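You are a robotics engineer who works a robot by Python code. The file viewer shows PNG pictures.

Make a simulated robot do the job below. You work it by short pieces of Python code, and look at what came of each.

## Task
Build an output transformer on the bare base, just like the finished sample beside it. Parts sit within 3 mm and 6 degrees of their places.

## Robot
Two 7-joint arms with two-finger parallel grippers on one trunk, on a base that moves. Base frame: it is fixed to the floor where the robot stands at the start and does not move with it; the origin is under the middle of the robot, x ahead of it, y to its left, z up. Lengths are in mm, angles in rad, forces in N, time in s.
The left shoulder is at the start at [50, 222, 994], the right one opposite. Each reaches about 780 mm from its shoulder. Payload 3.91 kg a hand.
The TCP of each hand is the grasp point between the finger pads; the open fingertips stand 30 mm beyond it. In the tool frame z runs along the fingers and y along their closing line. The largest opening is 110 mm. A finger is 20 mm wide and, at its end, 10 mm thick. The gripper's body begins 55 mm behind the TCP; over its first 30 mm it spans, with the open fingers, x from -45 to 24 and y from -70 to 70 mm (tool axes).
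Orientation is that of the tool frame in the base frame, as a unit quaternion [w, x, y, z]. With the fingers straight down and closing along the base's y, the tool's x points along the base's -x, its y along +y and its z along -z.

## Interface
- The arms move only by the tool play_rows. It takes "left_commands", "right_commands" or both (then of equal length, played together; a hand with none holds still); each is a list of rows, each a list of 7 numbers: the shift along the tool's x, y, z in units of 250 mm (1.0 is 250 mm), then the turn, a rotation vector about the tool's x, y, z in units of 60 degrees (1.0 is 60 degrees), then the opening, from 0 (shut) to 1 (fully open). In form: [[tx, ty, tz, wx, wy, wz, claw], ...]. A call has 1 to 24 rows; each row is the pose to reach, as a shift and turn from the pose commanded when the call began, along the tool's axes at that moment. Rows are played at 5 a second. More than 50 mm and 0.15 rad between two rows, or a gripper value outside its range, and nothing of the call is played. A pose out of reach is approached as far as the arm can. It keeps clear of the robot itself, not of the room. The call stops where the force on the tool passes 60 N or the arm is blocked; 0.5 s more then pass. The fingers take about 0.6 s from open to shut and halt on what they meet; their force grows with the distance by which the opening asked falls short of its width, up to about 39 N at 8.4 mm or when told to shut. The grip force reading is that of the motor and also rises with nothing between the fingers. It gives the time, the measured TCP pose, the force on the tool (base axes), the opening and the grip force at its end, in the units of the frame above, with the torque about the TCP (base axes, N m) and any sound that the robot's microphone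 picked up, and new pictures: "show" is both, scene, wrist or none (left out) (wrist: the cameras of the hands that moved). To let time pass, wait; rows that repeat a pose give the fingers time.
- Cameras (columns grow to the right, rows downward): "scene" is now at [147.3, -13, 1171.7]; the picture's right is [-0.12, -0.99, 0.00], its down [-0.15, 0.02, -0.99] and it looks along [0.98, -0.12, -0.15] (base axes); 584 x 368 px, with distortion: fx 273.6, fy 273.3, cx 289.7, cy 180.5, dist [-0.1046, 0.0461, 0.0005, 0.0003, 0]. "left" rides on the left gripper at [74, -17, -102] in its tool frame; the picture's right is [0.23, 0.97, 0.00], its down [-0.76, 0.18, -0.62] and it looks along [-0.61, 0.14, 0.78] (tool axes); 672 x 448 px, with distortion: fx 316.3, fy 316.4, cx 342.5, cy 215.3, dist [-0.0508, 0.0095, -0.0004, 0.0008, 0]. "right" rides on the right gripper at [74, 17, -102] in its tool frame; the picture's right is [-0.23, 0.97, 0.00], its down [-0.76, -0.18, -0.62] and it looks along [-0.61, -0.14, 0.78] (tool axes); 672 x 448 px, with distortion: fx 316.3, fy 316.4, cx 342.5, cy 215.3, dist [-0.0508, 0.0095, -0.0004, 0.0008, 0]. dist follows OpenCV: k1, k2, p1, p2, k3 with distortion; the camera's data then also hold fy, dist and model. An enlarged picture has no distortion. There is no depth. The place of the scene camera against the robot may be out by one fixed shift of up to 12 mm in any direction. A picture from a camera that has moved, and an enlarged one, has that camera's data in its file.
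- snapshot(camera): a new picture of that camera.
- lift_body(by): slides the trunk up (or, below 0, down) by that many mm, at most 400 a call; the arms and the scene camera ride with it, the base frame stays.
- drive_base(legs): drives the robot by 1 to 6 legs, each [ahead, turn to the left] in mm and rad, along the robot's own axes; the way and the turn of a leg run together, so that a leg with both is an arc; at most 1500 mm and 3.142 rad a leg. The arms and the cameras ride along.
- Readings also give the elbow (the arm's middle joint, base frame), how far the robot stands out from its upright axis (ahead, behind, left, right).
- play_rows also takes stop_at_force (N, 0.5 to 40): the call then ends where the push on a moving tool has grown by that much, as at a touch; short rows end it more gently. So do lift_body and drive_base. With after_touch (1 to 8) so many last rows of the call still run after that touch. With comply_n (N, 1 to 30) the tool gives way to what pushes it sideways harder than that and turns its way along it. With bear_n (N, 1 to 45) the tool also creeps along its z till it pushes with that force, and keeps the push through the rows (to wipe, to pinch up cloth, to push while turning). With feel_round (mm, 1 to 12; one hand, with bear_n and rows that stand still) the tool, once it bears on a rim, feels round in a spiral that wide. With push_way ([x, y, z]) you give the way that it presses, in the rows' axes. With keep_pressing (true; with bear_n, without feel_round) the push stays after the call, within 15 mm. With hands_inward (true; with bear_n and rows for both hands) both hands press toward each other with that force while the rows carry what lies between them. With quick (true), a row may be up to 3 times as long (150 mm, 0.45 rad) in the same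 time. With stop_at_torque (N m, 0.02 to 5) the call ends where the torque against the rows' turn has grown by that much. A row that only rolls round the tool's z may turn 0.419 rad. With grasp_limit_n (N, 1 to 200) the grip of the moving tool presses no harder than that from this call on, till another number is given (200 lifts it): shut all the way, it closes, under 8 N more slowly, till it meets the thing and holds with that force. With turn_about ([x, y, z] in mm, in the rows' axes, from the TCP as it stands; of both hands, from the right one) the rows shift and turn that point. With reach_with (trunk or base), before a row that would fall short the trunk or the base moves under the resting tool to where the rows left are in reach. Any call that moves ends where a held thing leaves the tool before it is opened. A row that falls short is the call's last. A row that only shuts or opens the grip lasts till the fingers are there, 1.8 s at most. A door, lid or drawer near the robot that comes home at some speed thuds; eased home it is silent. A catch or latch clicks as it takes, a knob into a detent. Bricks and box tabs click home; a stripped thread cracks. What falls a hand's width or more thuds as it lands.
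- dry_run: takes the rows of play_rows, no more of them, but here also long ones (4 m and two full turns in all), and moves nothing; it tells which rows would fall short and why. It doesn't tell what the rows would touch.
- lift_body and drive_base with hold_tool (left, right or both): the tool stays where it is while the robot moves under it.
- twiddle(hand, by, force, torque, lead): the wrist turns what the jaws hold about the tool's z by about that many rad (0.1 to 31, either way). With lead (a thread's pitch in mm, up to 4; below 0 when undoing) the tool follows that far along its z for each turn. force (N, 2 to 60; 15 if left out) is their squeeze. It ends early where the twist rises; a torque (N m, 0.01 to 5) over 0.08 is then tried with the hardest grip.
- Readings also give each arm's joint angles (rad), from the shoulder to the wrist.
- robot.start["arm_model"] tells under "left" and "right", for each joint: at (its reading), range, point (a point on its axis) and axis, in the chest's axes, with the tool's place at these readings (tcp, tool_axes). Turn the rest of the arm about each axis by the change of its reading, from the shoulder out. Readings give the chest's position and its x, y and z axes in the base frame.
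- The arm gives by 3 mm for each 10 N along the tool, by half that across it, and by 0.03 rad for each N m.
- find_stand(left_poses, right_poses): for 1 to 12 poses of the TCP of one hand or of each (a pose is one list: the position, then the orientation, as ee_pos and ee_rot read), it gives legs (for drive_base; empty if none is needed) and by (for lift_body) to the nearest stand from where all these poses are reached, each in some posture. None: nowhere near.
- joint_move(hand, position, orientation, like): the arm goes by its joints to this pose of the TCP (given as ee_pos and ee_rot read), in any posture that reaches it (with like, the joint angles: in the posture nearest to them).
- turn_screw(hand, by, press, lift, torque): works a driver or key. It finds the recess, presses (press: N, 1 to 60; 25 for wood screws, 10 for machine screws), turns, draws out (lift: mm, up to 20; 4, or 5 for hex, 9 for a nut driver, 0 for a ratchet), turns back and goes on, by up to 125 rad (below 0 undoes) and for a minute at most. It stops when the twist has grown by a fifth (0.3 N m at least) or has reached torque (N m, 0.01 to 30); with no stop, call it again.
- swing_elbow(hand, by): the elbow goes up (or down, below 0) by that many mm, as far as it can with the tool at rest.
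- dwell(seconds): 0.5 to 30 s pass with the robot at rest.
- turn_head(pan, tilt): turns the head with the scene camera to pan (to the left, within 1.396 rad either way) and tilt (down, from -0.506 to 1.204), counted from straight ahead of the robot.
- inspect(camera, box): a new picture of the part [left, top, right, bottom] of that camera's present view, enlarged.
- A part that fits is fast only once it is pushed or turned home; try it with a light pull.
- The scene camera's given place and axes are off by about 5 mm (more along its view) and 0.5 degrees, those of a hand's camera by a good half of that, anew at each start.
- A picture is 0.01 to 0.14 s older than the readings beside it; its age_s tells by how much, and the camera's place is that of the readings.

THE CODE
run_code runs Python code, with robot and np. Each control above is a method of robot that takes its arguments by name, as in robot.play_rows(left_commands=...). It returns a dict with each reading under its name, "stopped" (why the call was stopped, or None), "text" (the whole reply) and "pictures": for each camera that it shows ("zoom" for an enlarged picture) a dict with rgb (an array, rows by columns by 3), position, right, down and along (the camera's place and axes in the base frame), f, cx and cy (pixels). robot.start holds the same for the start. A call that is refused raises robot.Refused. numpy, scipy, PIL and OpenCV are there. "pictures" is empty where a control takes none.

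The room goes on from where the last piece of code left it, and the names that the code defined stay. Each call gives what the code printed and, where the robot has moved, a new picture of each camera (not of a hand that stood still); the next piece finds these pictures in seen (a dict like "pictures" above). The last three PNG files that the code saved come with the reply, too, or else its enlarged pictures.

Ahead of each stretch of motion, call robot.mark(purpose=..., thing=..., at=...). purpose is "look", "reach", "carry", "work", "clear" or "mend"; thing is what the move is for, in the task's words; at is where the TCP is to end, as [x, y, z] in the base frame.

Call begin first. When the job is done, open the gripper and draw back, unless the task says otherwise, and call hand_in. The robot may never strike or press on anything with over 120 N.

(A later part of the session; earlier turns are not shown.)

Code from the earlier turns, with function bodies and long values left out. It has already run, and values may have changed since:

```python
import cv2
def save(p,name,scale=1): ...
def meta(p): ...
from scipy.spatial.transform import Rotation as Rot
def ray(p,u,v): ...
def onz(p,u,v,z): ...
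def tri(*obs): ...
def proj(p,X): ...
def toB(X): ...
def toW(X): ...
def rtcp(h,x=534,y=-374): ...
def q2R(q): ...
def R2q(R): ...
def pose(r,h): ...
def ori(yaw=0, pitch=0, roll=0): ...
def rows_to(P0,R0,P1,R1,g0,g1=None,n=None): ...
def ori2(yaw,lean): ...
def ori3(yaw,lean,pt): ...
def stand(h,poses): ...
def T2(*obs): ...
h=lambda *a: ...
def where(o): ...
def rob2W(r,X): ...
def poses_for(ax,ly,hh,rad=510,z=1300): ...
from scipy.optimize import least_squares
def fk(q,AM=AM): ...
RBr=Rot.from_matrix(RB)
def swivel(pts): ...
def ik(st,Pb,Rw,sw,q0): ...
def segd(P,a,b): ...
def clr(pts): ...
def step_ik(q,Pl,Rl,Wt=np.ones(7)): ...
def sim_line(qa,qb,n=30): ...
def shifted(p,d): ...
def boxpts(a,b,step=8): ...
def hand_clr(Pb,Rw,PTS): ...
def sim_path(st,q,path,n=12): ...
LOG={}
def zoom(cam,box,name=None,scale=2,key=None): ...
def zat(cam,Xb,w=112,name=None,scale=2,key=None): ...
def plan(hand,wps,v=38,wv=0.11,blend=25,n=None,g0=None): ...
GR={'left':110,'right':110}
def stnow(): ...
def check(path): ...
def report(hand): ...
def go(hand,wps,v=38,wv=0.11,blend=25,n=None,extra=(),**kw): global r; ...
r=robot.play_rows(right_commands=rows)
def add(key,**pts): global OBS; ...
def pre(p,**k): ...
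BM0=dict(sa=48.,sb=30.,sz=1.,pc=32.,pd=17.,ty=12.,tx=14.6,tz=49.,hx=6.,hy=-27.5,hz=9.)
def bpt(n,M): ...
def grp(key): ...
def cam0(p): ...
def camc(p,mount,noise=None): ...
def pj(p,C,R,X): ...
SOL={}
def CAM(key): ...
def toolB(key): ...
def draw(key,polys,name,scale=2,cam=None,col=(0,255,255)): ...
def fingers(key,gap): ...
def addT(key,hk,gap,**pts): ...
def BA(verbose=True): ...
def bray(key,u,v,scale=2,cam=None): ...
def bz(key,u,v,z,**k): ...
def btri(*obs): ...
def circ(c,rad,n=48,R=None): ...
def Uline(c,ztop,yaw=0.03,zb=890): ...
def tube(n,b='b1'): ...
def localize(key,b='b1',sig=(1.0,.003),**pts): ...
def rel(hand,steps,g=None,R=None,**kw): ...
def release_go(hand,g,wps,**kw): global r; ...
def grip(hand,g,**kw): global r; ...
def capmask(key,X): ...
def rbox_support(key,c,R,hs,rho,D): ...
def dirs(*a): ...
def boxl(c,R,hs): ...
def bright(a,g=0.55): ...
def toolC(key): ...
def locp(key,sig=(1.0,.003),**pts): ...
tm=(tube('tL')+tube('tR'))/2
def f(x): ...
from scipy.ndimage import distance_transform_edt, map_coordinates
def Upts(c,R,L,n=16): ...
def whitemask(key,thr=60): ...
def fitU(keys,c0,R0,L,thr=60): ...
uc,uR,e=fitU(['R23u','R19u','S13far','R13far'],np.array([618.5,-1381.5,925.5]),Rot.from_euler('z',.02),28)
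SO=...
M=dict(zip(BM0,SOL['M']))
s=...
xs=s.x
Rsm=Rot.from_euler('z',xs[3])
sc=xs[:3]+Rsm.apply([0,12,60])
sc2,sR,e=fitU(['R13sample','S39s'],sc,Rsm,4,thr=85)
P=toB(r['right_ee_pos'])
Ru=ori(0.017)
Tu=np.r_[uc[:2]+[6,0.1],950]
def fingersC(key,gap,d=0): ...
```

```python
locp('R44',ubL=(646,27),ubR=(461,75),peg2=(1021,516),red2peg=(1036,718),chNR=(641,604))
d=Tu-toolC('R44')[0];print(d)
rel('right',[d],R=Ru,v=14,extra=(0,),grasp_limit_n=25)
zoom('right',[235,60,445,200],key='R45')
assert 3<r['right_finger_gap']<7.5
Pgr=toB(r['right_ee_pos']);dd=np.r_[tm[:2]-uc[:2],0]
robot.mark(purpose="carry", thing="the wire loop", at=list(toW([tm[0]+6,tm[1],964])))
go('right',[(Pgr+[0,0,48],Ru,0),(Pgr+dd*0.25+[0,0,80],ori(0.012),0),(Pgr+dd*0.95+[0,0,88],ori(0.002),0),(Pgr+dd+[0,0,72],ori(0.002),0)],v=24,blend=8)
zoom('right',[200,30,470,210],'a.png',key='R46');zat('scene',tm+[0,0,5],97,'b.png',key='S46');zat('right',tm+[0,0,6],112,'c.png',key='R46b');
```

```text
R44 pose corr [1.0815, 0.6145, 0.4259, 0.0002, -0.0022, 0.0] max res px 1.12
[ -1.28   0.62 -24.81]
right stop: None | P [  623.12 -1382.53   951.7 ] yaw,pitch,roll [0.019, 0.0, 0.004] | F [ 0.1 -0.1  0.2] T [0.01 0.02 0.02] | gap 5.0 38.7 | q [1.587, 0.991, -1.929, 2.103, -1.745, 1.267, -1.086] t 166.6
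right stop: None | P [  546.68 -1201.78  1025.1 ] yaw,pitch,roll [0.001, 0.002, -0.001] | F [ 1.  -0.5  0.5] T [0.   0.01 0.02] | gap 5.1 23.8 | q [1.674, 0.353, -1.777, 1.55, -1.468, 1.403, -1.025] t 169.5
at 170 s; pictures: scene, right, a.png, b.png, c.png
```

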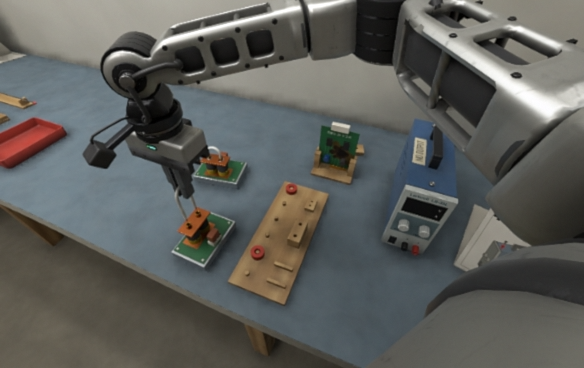

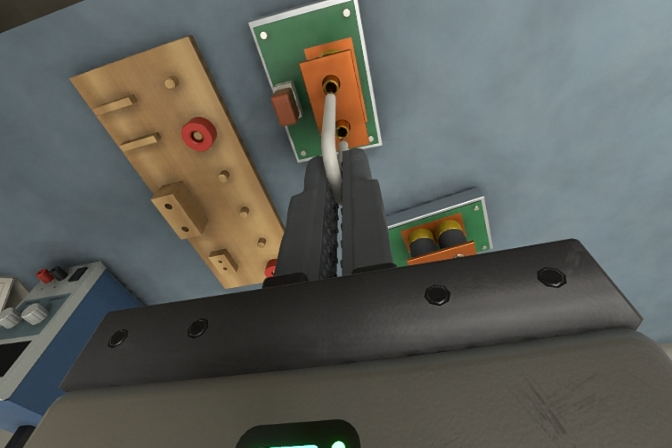

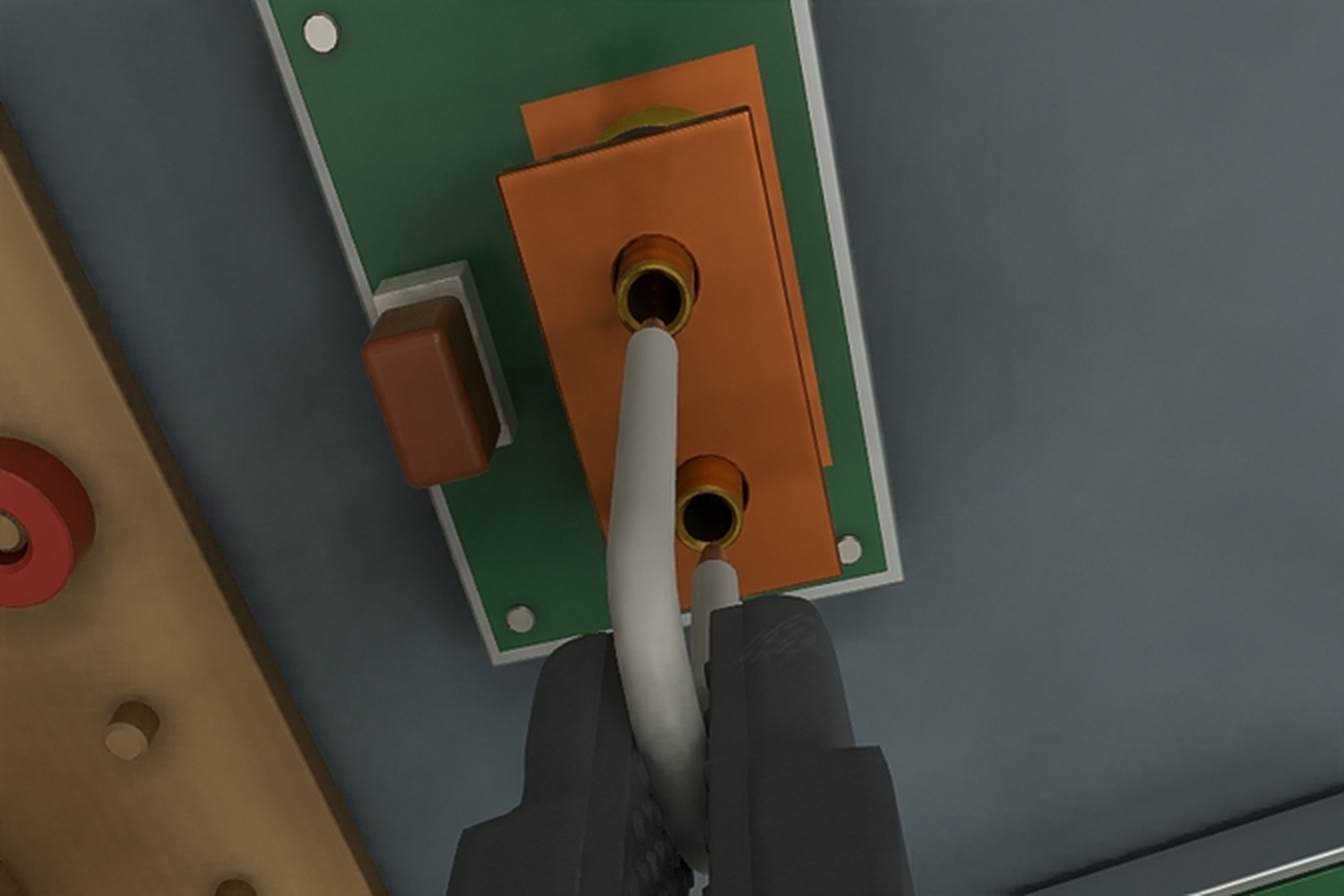

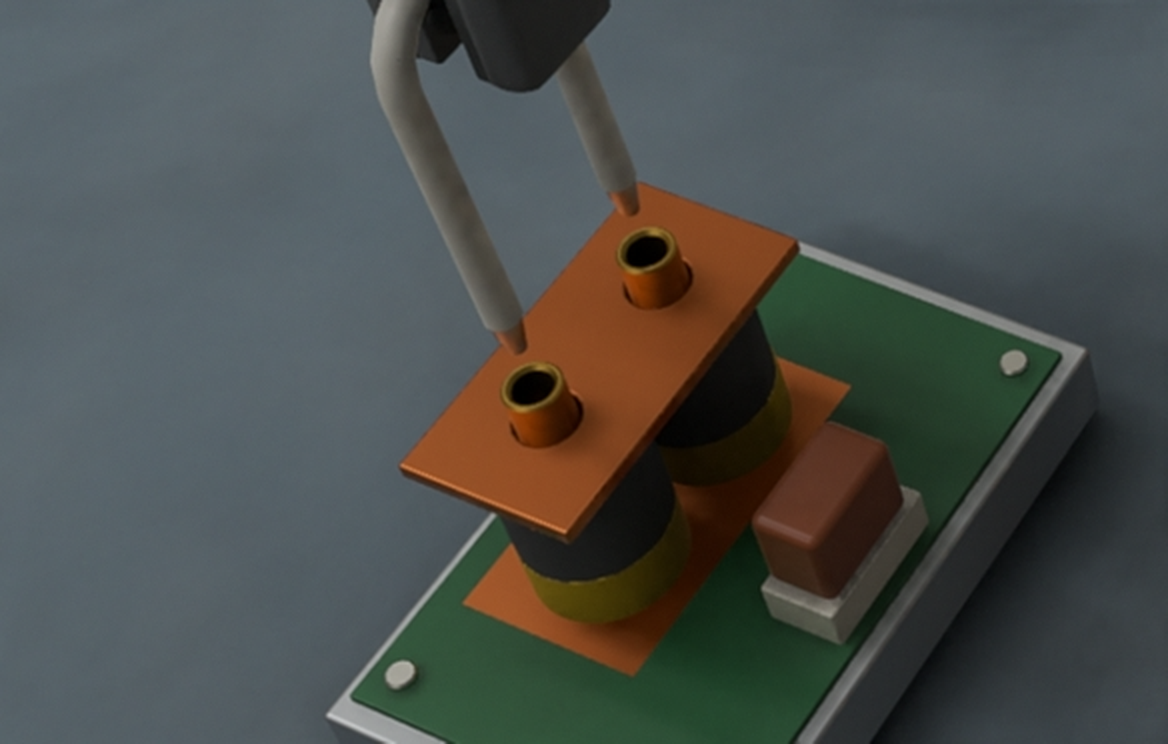

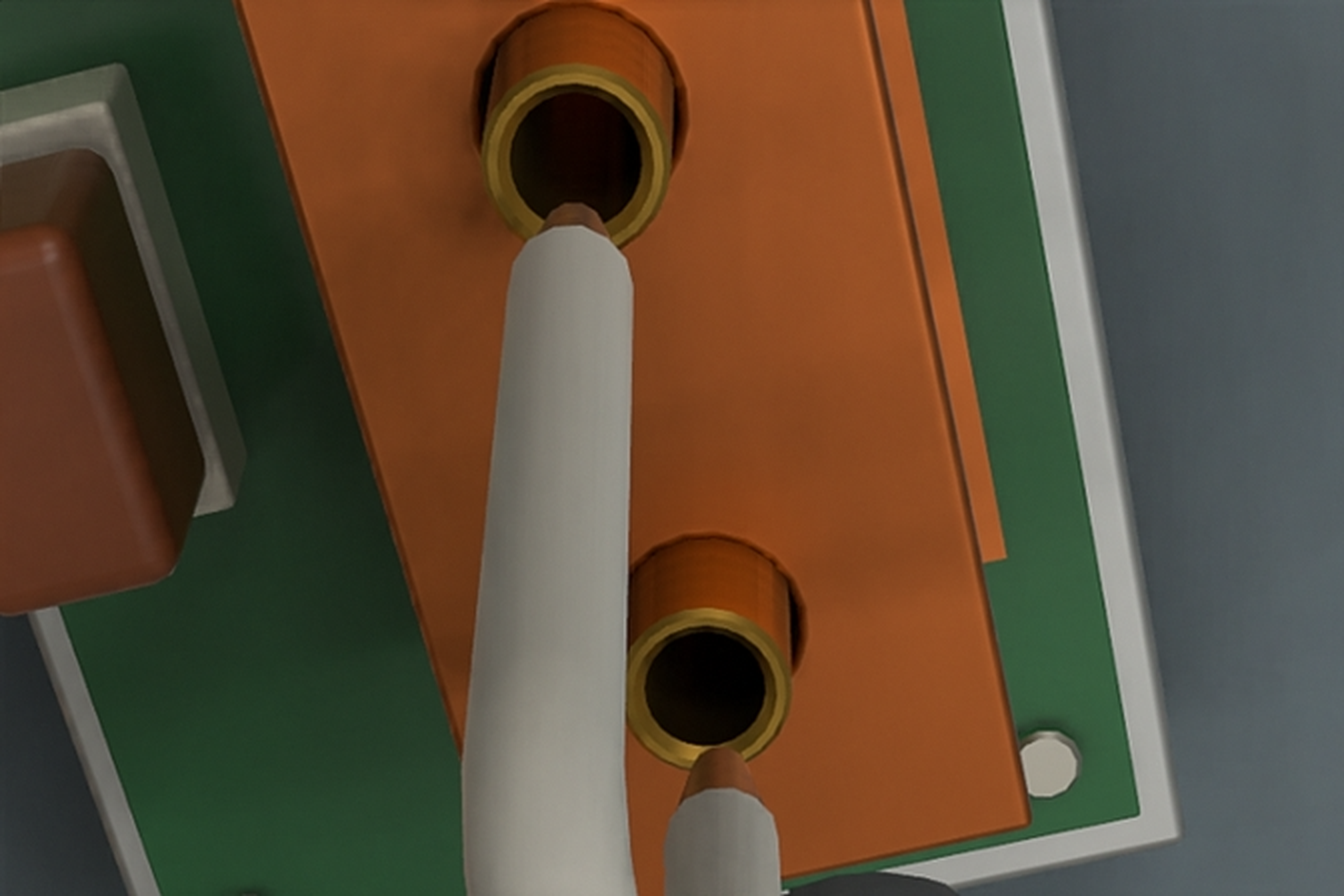

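```python
localize('R46',sig=(1.2,.005),sFL=(320,34),pFL=(520,105),pBL=(754,45),pBR=(832,465),tL=(655,301),tR=(710,519),sFR=(520,620),sBR=(848,550))
localize('S46',sig=(1.2,.005),sFR=(1013,361),sBL=(400,674),pBL=(463,604),pFL=(633,677),pFR=(852,386),tL=(532,386),tR=(647,249))
tN=btri(('R46b',574,226),('S46',518,349));tF=btri(('R46b',720,767),('S46',631,211));print(tN,tN[0]-tube('tL'));print(tF,tF[0]-tube('tR'))
# lean of the near leg from two image lines
def plane(k,a,b): C,d1=bray(k,*a);_,d2=bray(k,*b);n=np.cross(d1,d2);return n/np.linalg.norm(n)
ax=np.cross(plane('R46b',(571,300),(546,740)),plane('S46',(500,310),(402,102)));ax/=ax[2];print('leg axis',ax.round(4).tolist())
```

```text
R46 pose corr [1.4146, -0.2078, 0.9809, 0.0043, -0.0002, 0.0083] max res px 0.66
S46 pose corr [0.8389, -0.1943, -1.1727, -0.0013, -0.0037, 0.0071] max res px 0.77
(array([  526.05, -1202.73,   938.66]), [0.01, 0.01]) [ 0.29 -0.05  9.44]
(array([  555.14, -1202.12,   938.61]), [0.02, 0.02]) [0.24 0.54 9.39]
leg axis [-0.0108, 0.0119, 1.0]
at 170 s; pictures: none, as the robot has not moved
```

```python
Rc=Rot.from_rotvec([0.010,0.009,-0.018]);tip=(tN[0]+tF[0])/2;Pn=toolC('R46')[0]
d=np.r_[tm[:2],tip[2]]+Rc.apply(Pn-tip)-Pn;print(d)
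P,R0=pose(r,'right');Rn=RBr*Rc*RBr.inv()*R0
z46=CAM('R46')[0][2]
rel('right',[d+[0,0,-6],d+[0,0,-60]],R=Rn,v=4.5,blend=0.8,stop_at_force=6)
zoom('right',[170,0,530,240],'a.png',key='R47');zat('scene',tm+[0,0,-10],97,'b.png',key='S47');print(z46-CAM('R47')[0][2])
```

```text
[ 0.5  -1.19 -0.05]
right stop: None | P [  545.45 -1202.65   965.  ] yaw,pitch,roll [-0.012, -0.009, 0.009] | F [-0.1 -0.7  2.3] T [-0.02 -0.    0.  ] | gap 5.1 24.3 | q [1.567, 0.346, -1.829, 1.529, -1.56, 1.299, -1.009] t 172.9
59.01581749216098
at 173 s; pictures: scene, right, a.png, b.png
```

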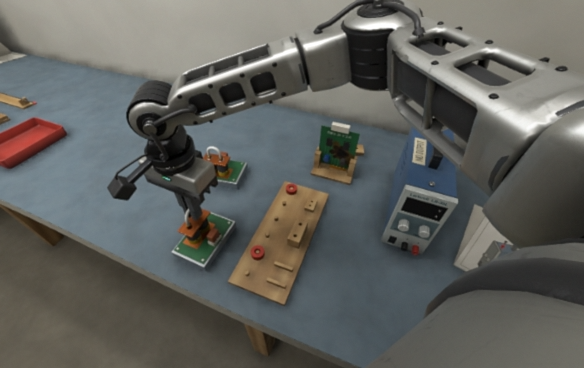

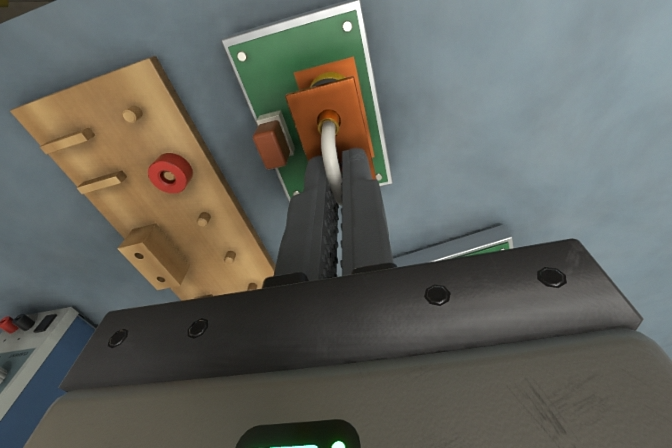

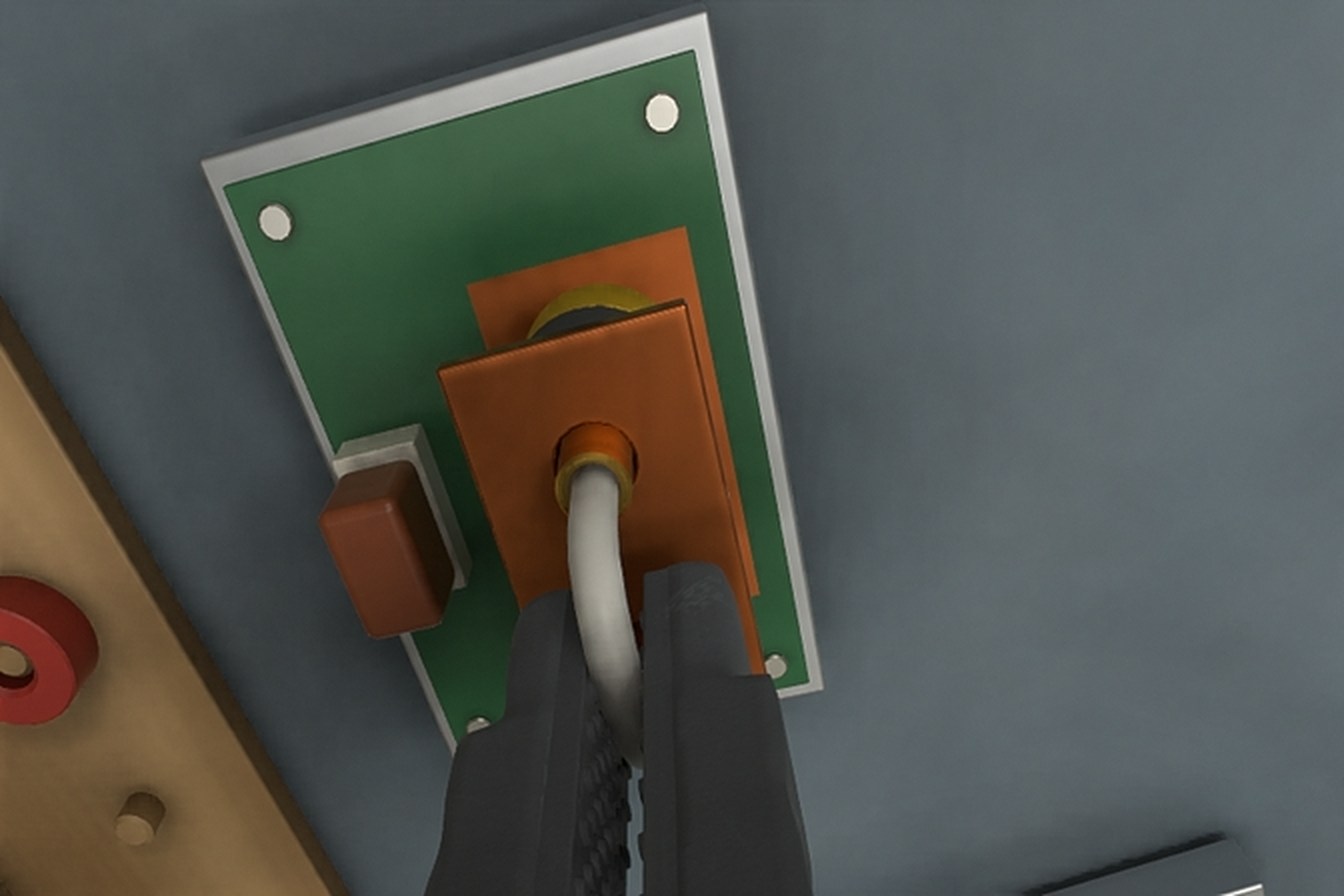

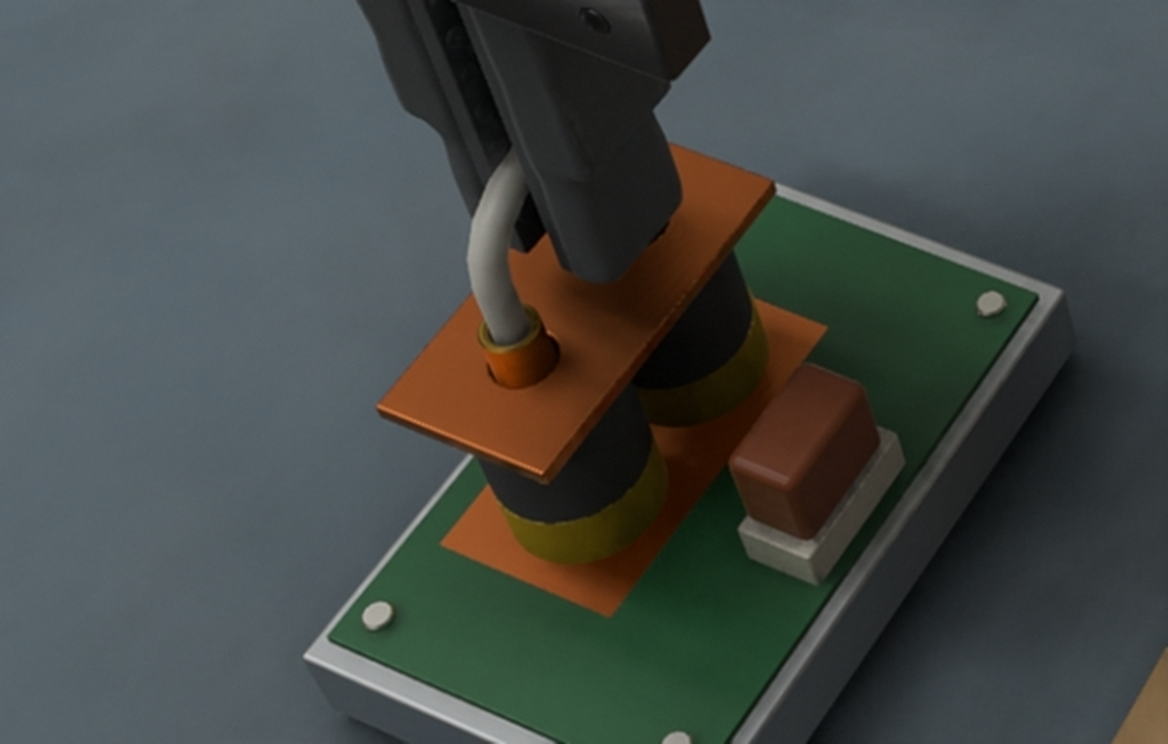

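```python
robot.mark(purpose="work", thing="the wire loop", at=r['right_ee_pos'])
rel('right',[(0,0,-4.5)],n=3,stop_at_force=14)
zat('scene',tm+[0,0,-10],97,'b.png',key='S48');
```

```text
right stop: None | P [  545.2  -1202.46   964.9 ] yaw,pitch,roll [-0.015, -0.006, 0.01] | F [ 0.1 -1.2 10.5] T [-0.13 -0.07 -0.03] | gap 5.1 24.4 | q [1.566, 0.342, -1.831, 1.525, -1.564, 1.299, -1.007] t 173.7
at 174 s; pictures: scene, b.png
```

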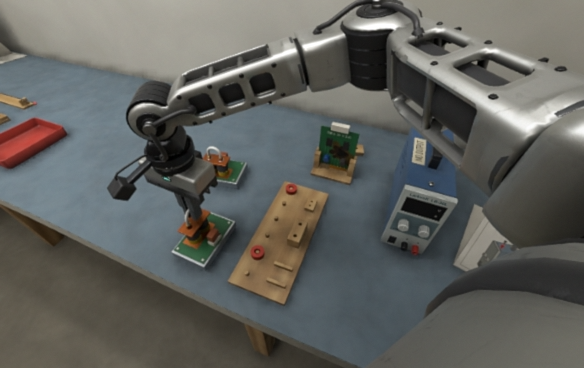

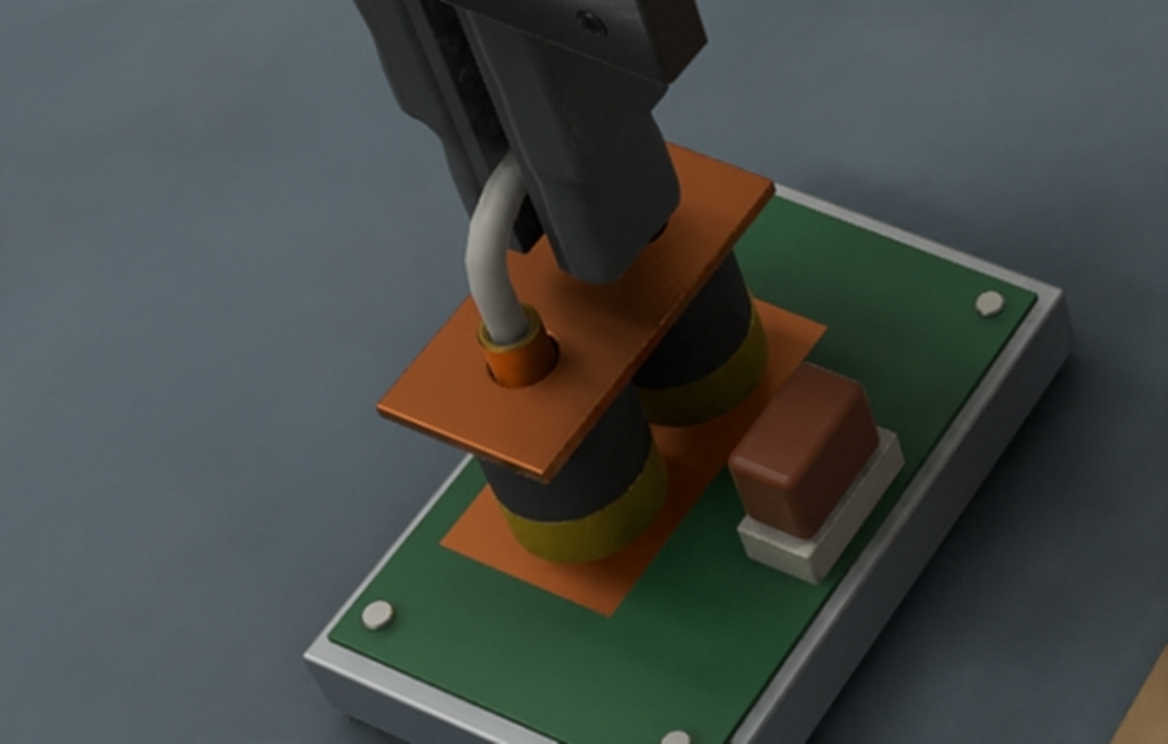

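```python
P=toB(r['right_ee_pos']);TL=0.48;Rr=ori(0,TL)
bc=SOL['b1'][:2];Tg=np.array([bc[0]-9-30*np.sin(TL),bc[1],893.0])
robot.mark(purpose="clear", thing="the wire loop", at=list(toW(Tg+[0,0,65])))
rows,path=plan('right',[(P+[0,0,9],pose(r,'right')[1],45),(P+[-8,-6,10],ori(0,0.15),100),(Tg+[0,0,70],Rr,100)],v=20,wv=0.1,blend=6,g0=25)
rows=[[0,0,-5/250,0,0,0,0],[0,0,-5/250,0,0,0,25/110]]+[[*x[:2],min(x[2],-5/250) if i<3 else x[2],*x[3:]] for i,x in enumerate(rows)]
print(np.round(np.array(rows)*[250,250,250,1.047,1.047,1.047,110],2))
assert robot.dry_run(right_commands=rows)['text'].startswith('every')
r=robot.play_rows(right_commands=rows,grasp_limit_n=200);GR['right']=100;report('right')
zoom('right',[170,0,530,240],'a.png',key='R49');zat('scene',tm+[0,0,-10],97,'b.png',key='S49');zat('scene',xs[:3]+[0,0,35],97,'c.png',key='S49s');
```

```text
[[  0.     0.    -5.     0.     0.     0.     0.  ]
 [  0.     0.    -5.     0.     0.     0.    25.  ]
 [  0.16  -0.08  -5.     0.    -0.    -0.    32.62]
 [  1.52  -1.05  -8.54   0.    -0.03  -0.    53.78]
 [  5.84  -4.35  -9.69   0.01  -0.11  -0.01  84.75]
 [ 11.76  -7.31  -7.69   0.01  -0.22  -0.02  99.94]
 [ 18.06  -9.45  -3.84   0.01  -0.33  -0.02 100.  ]
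 [ 23.31 -11.24  -0.63   0.01  -0.42  -0.02 100.  ]
 [ 26.46 -12.31   1.3    0.01  -0.47  -0.02 100.  ]
 [ 27.51 -12.67   1.95   0.01  -0.49  -0.02 100.  ]]
right stop: None | P [  518.96 -1214.9    957.4 ] yaw,pitch,roll [-0.002, 0.472, -0.001] | F [ 0.6  0.4 -0.3] T [-0.03  0.   -0.01] | gap 99.8 0.0 | q [1.644, 0.077, -2.012, 1.614, -1.806, 1.511, -0.618] t 176.2
at 176 s; pictures: scene, right, a.png, b.png, c.png
```

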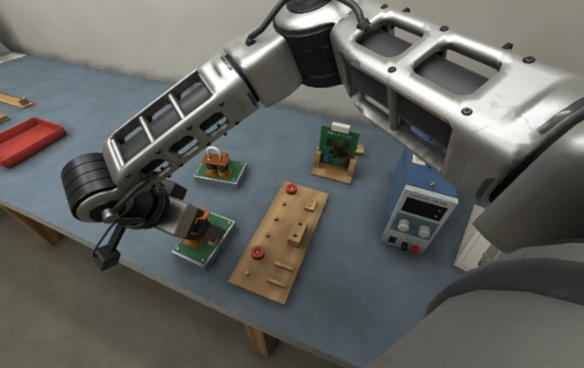

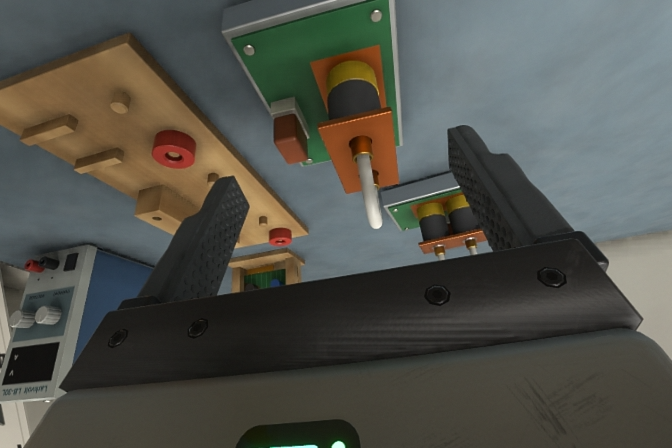

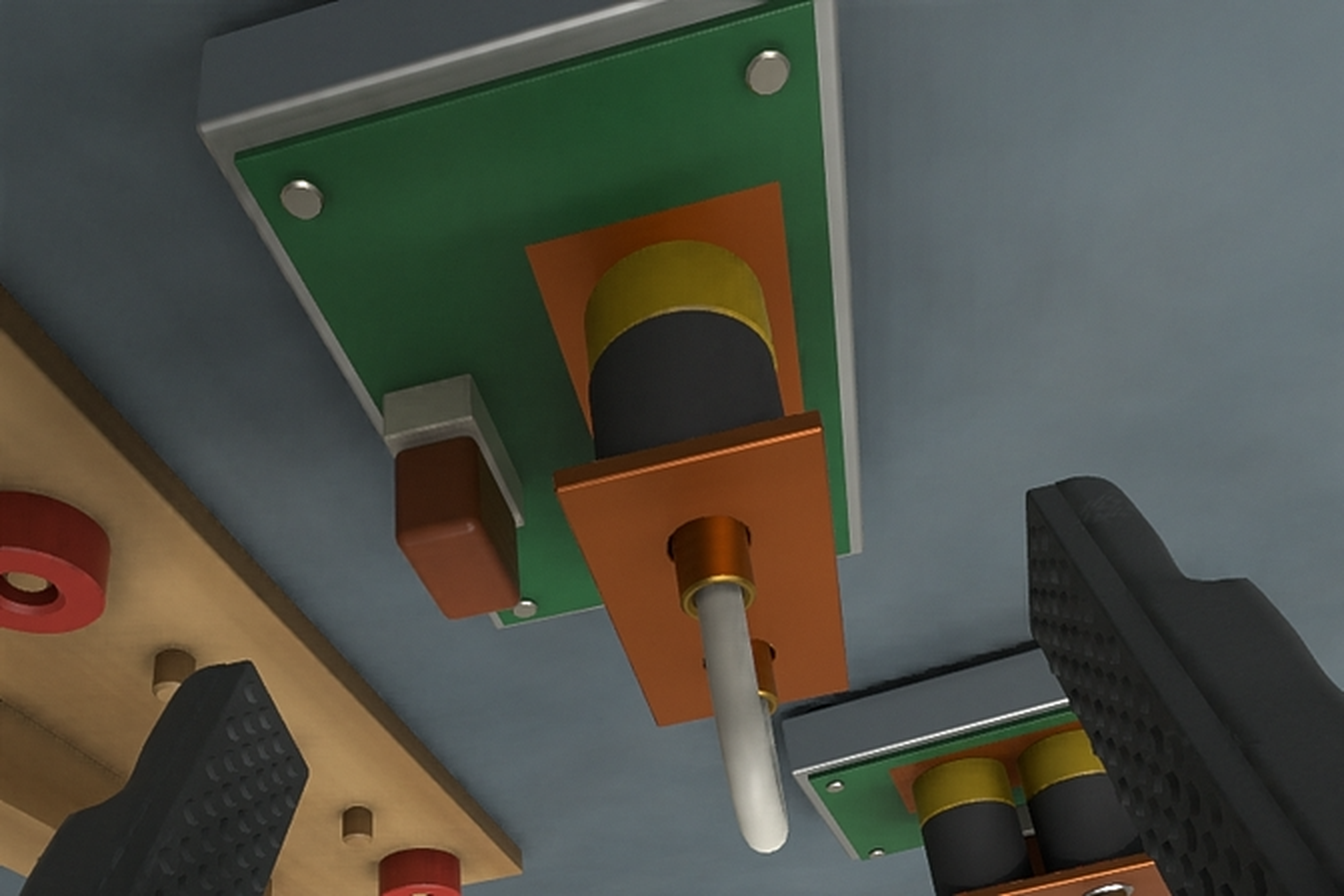

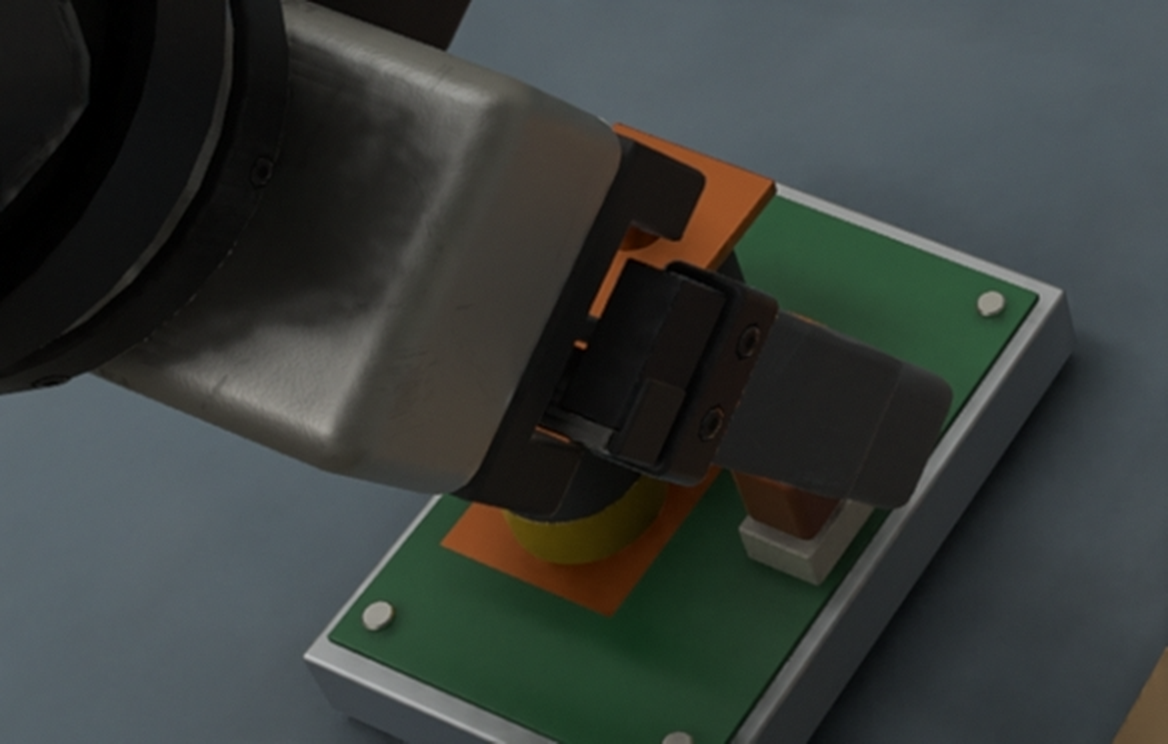

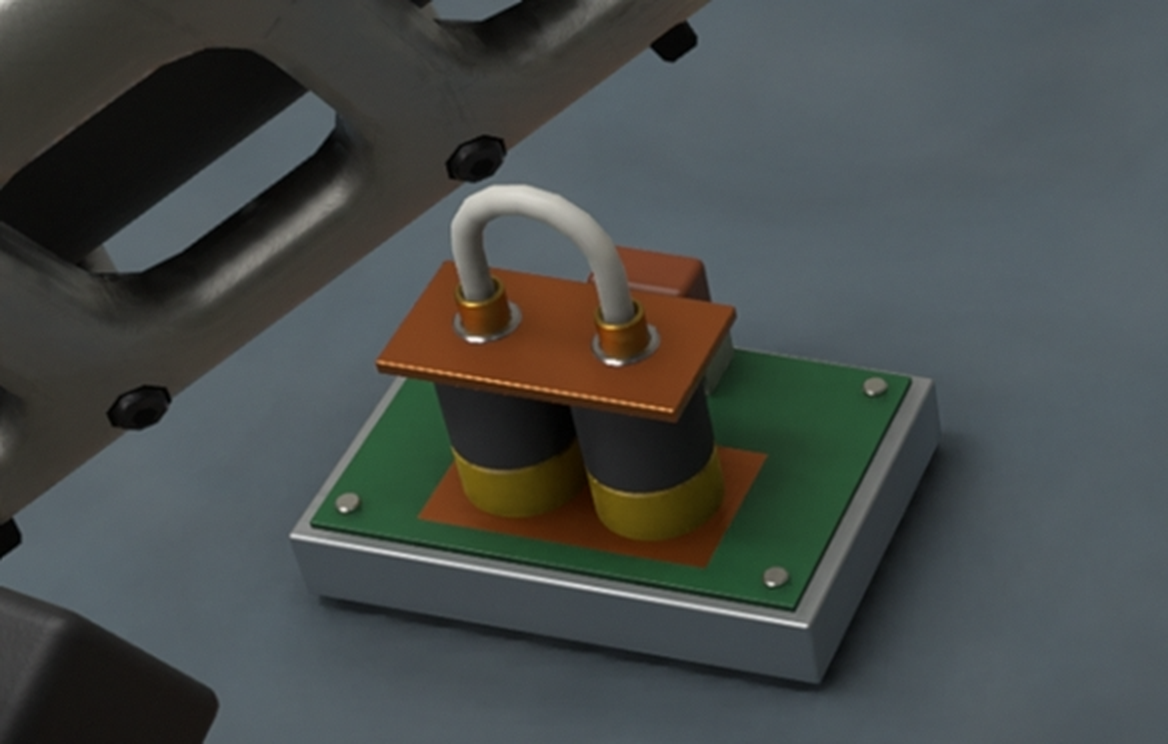

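```python
print(Tg, Rr)
from PIL import Image
s=robot.snapshot(camera='scene'); Image.fromarray(s['pictures']['scene']['rgb']).resize((1168,736)).save('a.png')
s2=robot.snapshot(camera='right'); Image.fromarray(s2['pictures']['right']['rgb']).resize((1344,896)).save('b.png')
print(s['text'][:1500])
```

```text
[  517.49 -1214.69   893.  ] Rotation.from_matrix(array([[-0.51, -0.82,  0.27],
                            [-0.72,  0.58,  0.38],
                            [-0.46,  0.  , -0.89]]))
taken
at 176 s; pictures: a.png, b.png
```

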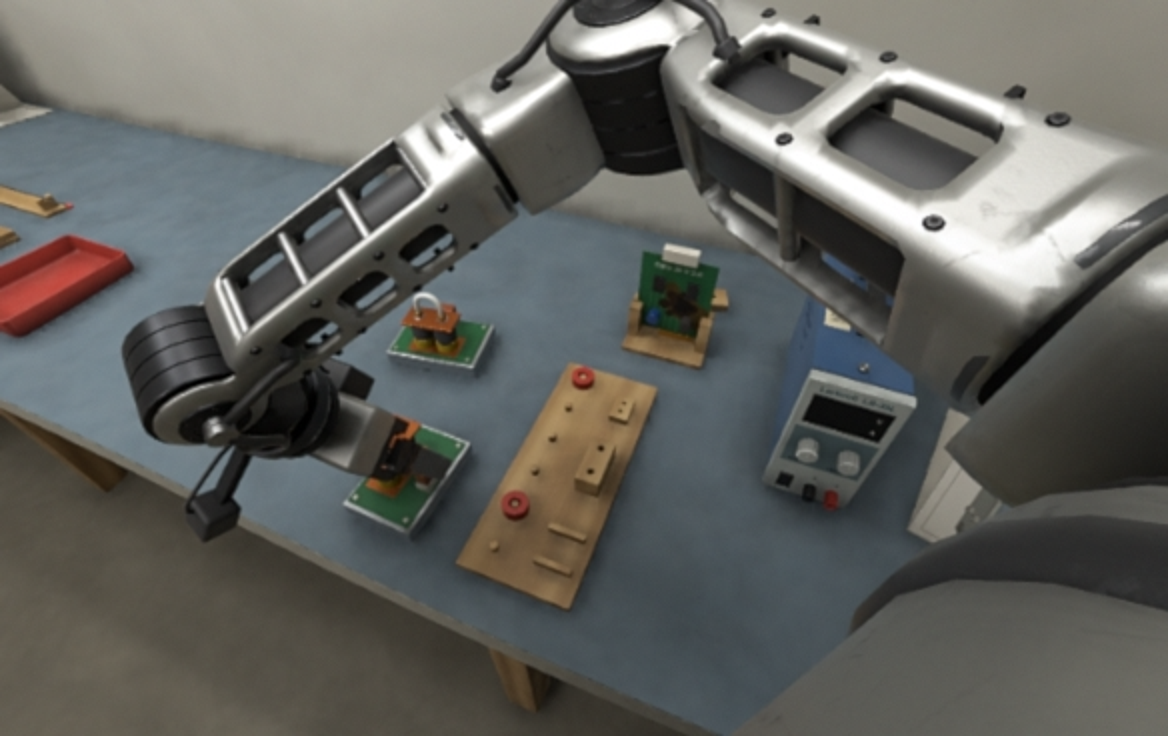

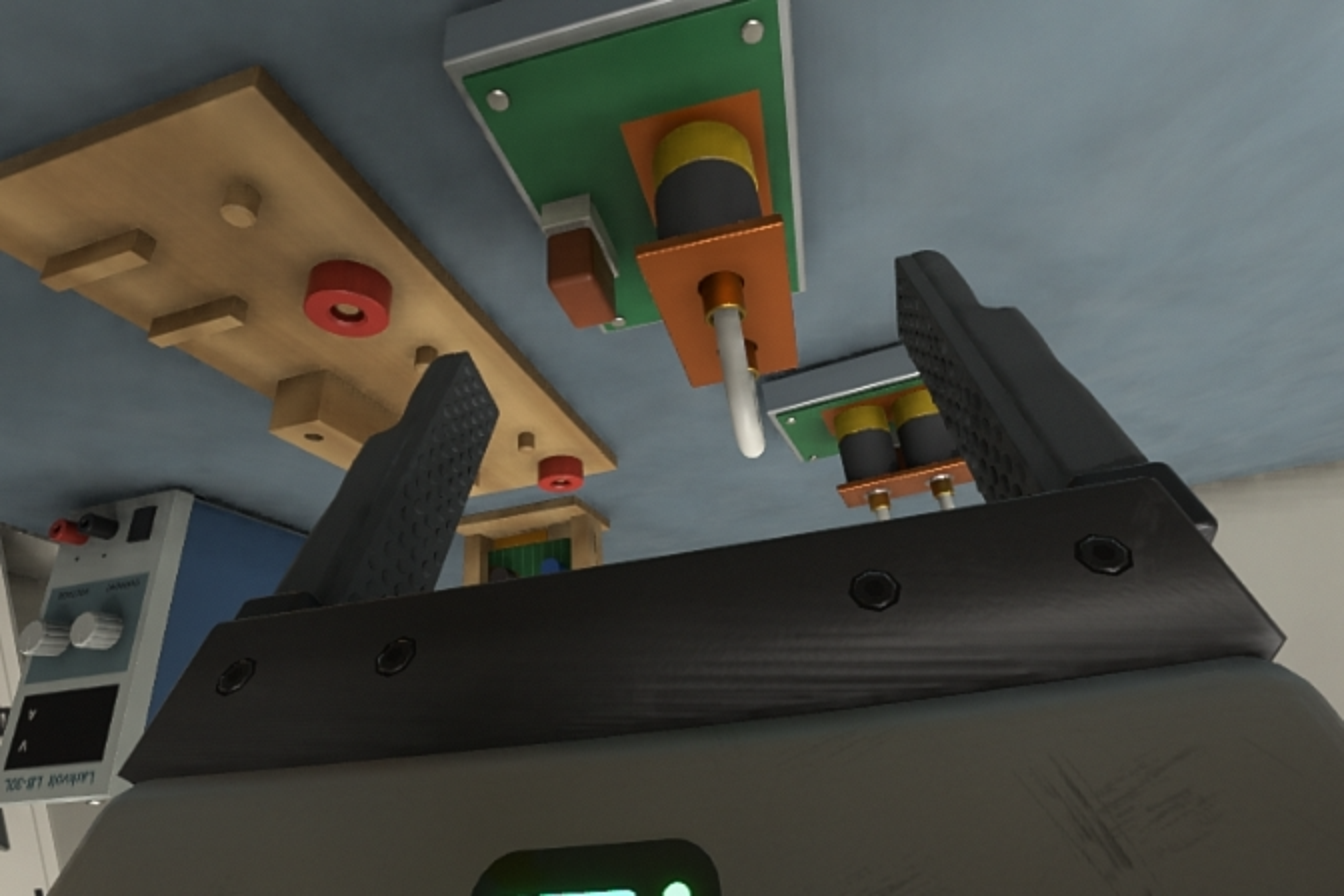

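```python
Tg2=np.array([517.5,-1214.7,893.5])
robot.mark(purpose='reach',thing='base with the finished output transformer',at=[float(v) for v in toW(Tg2)])
go('right',[(Tg2,Rr,100)],n=6,stop_at_force=8)
z=zoom('right',[150,0,560,273],'a.png',key='R50')
z=zat('scene',np.array([540,-1214.7,900]),130,'b.png',key='S50')
```

```text
right stop: None | P [  517.09 -1215.37   893.7 ] yaw,pitch,roll [-0.004, 0.479, 0.003] | F [-0.3  0.5 -0.9] T [-0.01  0.03 -0.01] | gap 99.8 0.1 | q [1.515, 0.024, -2.096, 1.513, -1.902, 1.431, -0.586] t 179.3
at 179 s; pictures: scene, right, a.png, b.png
```

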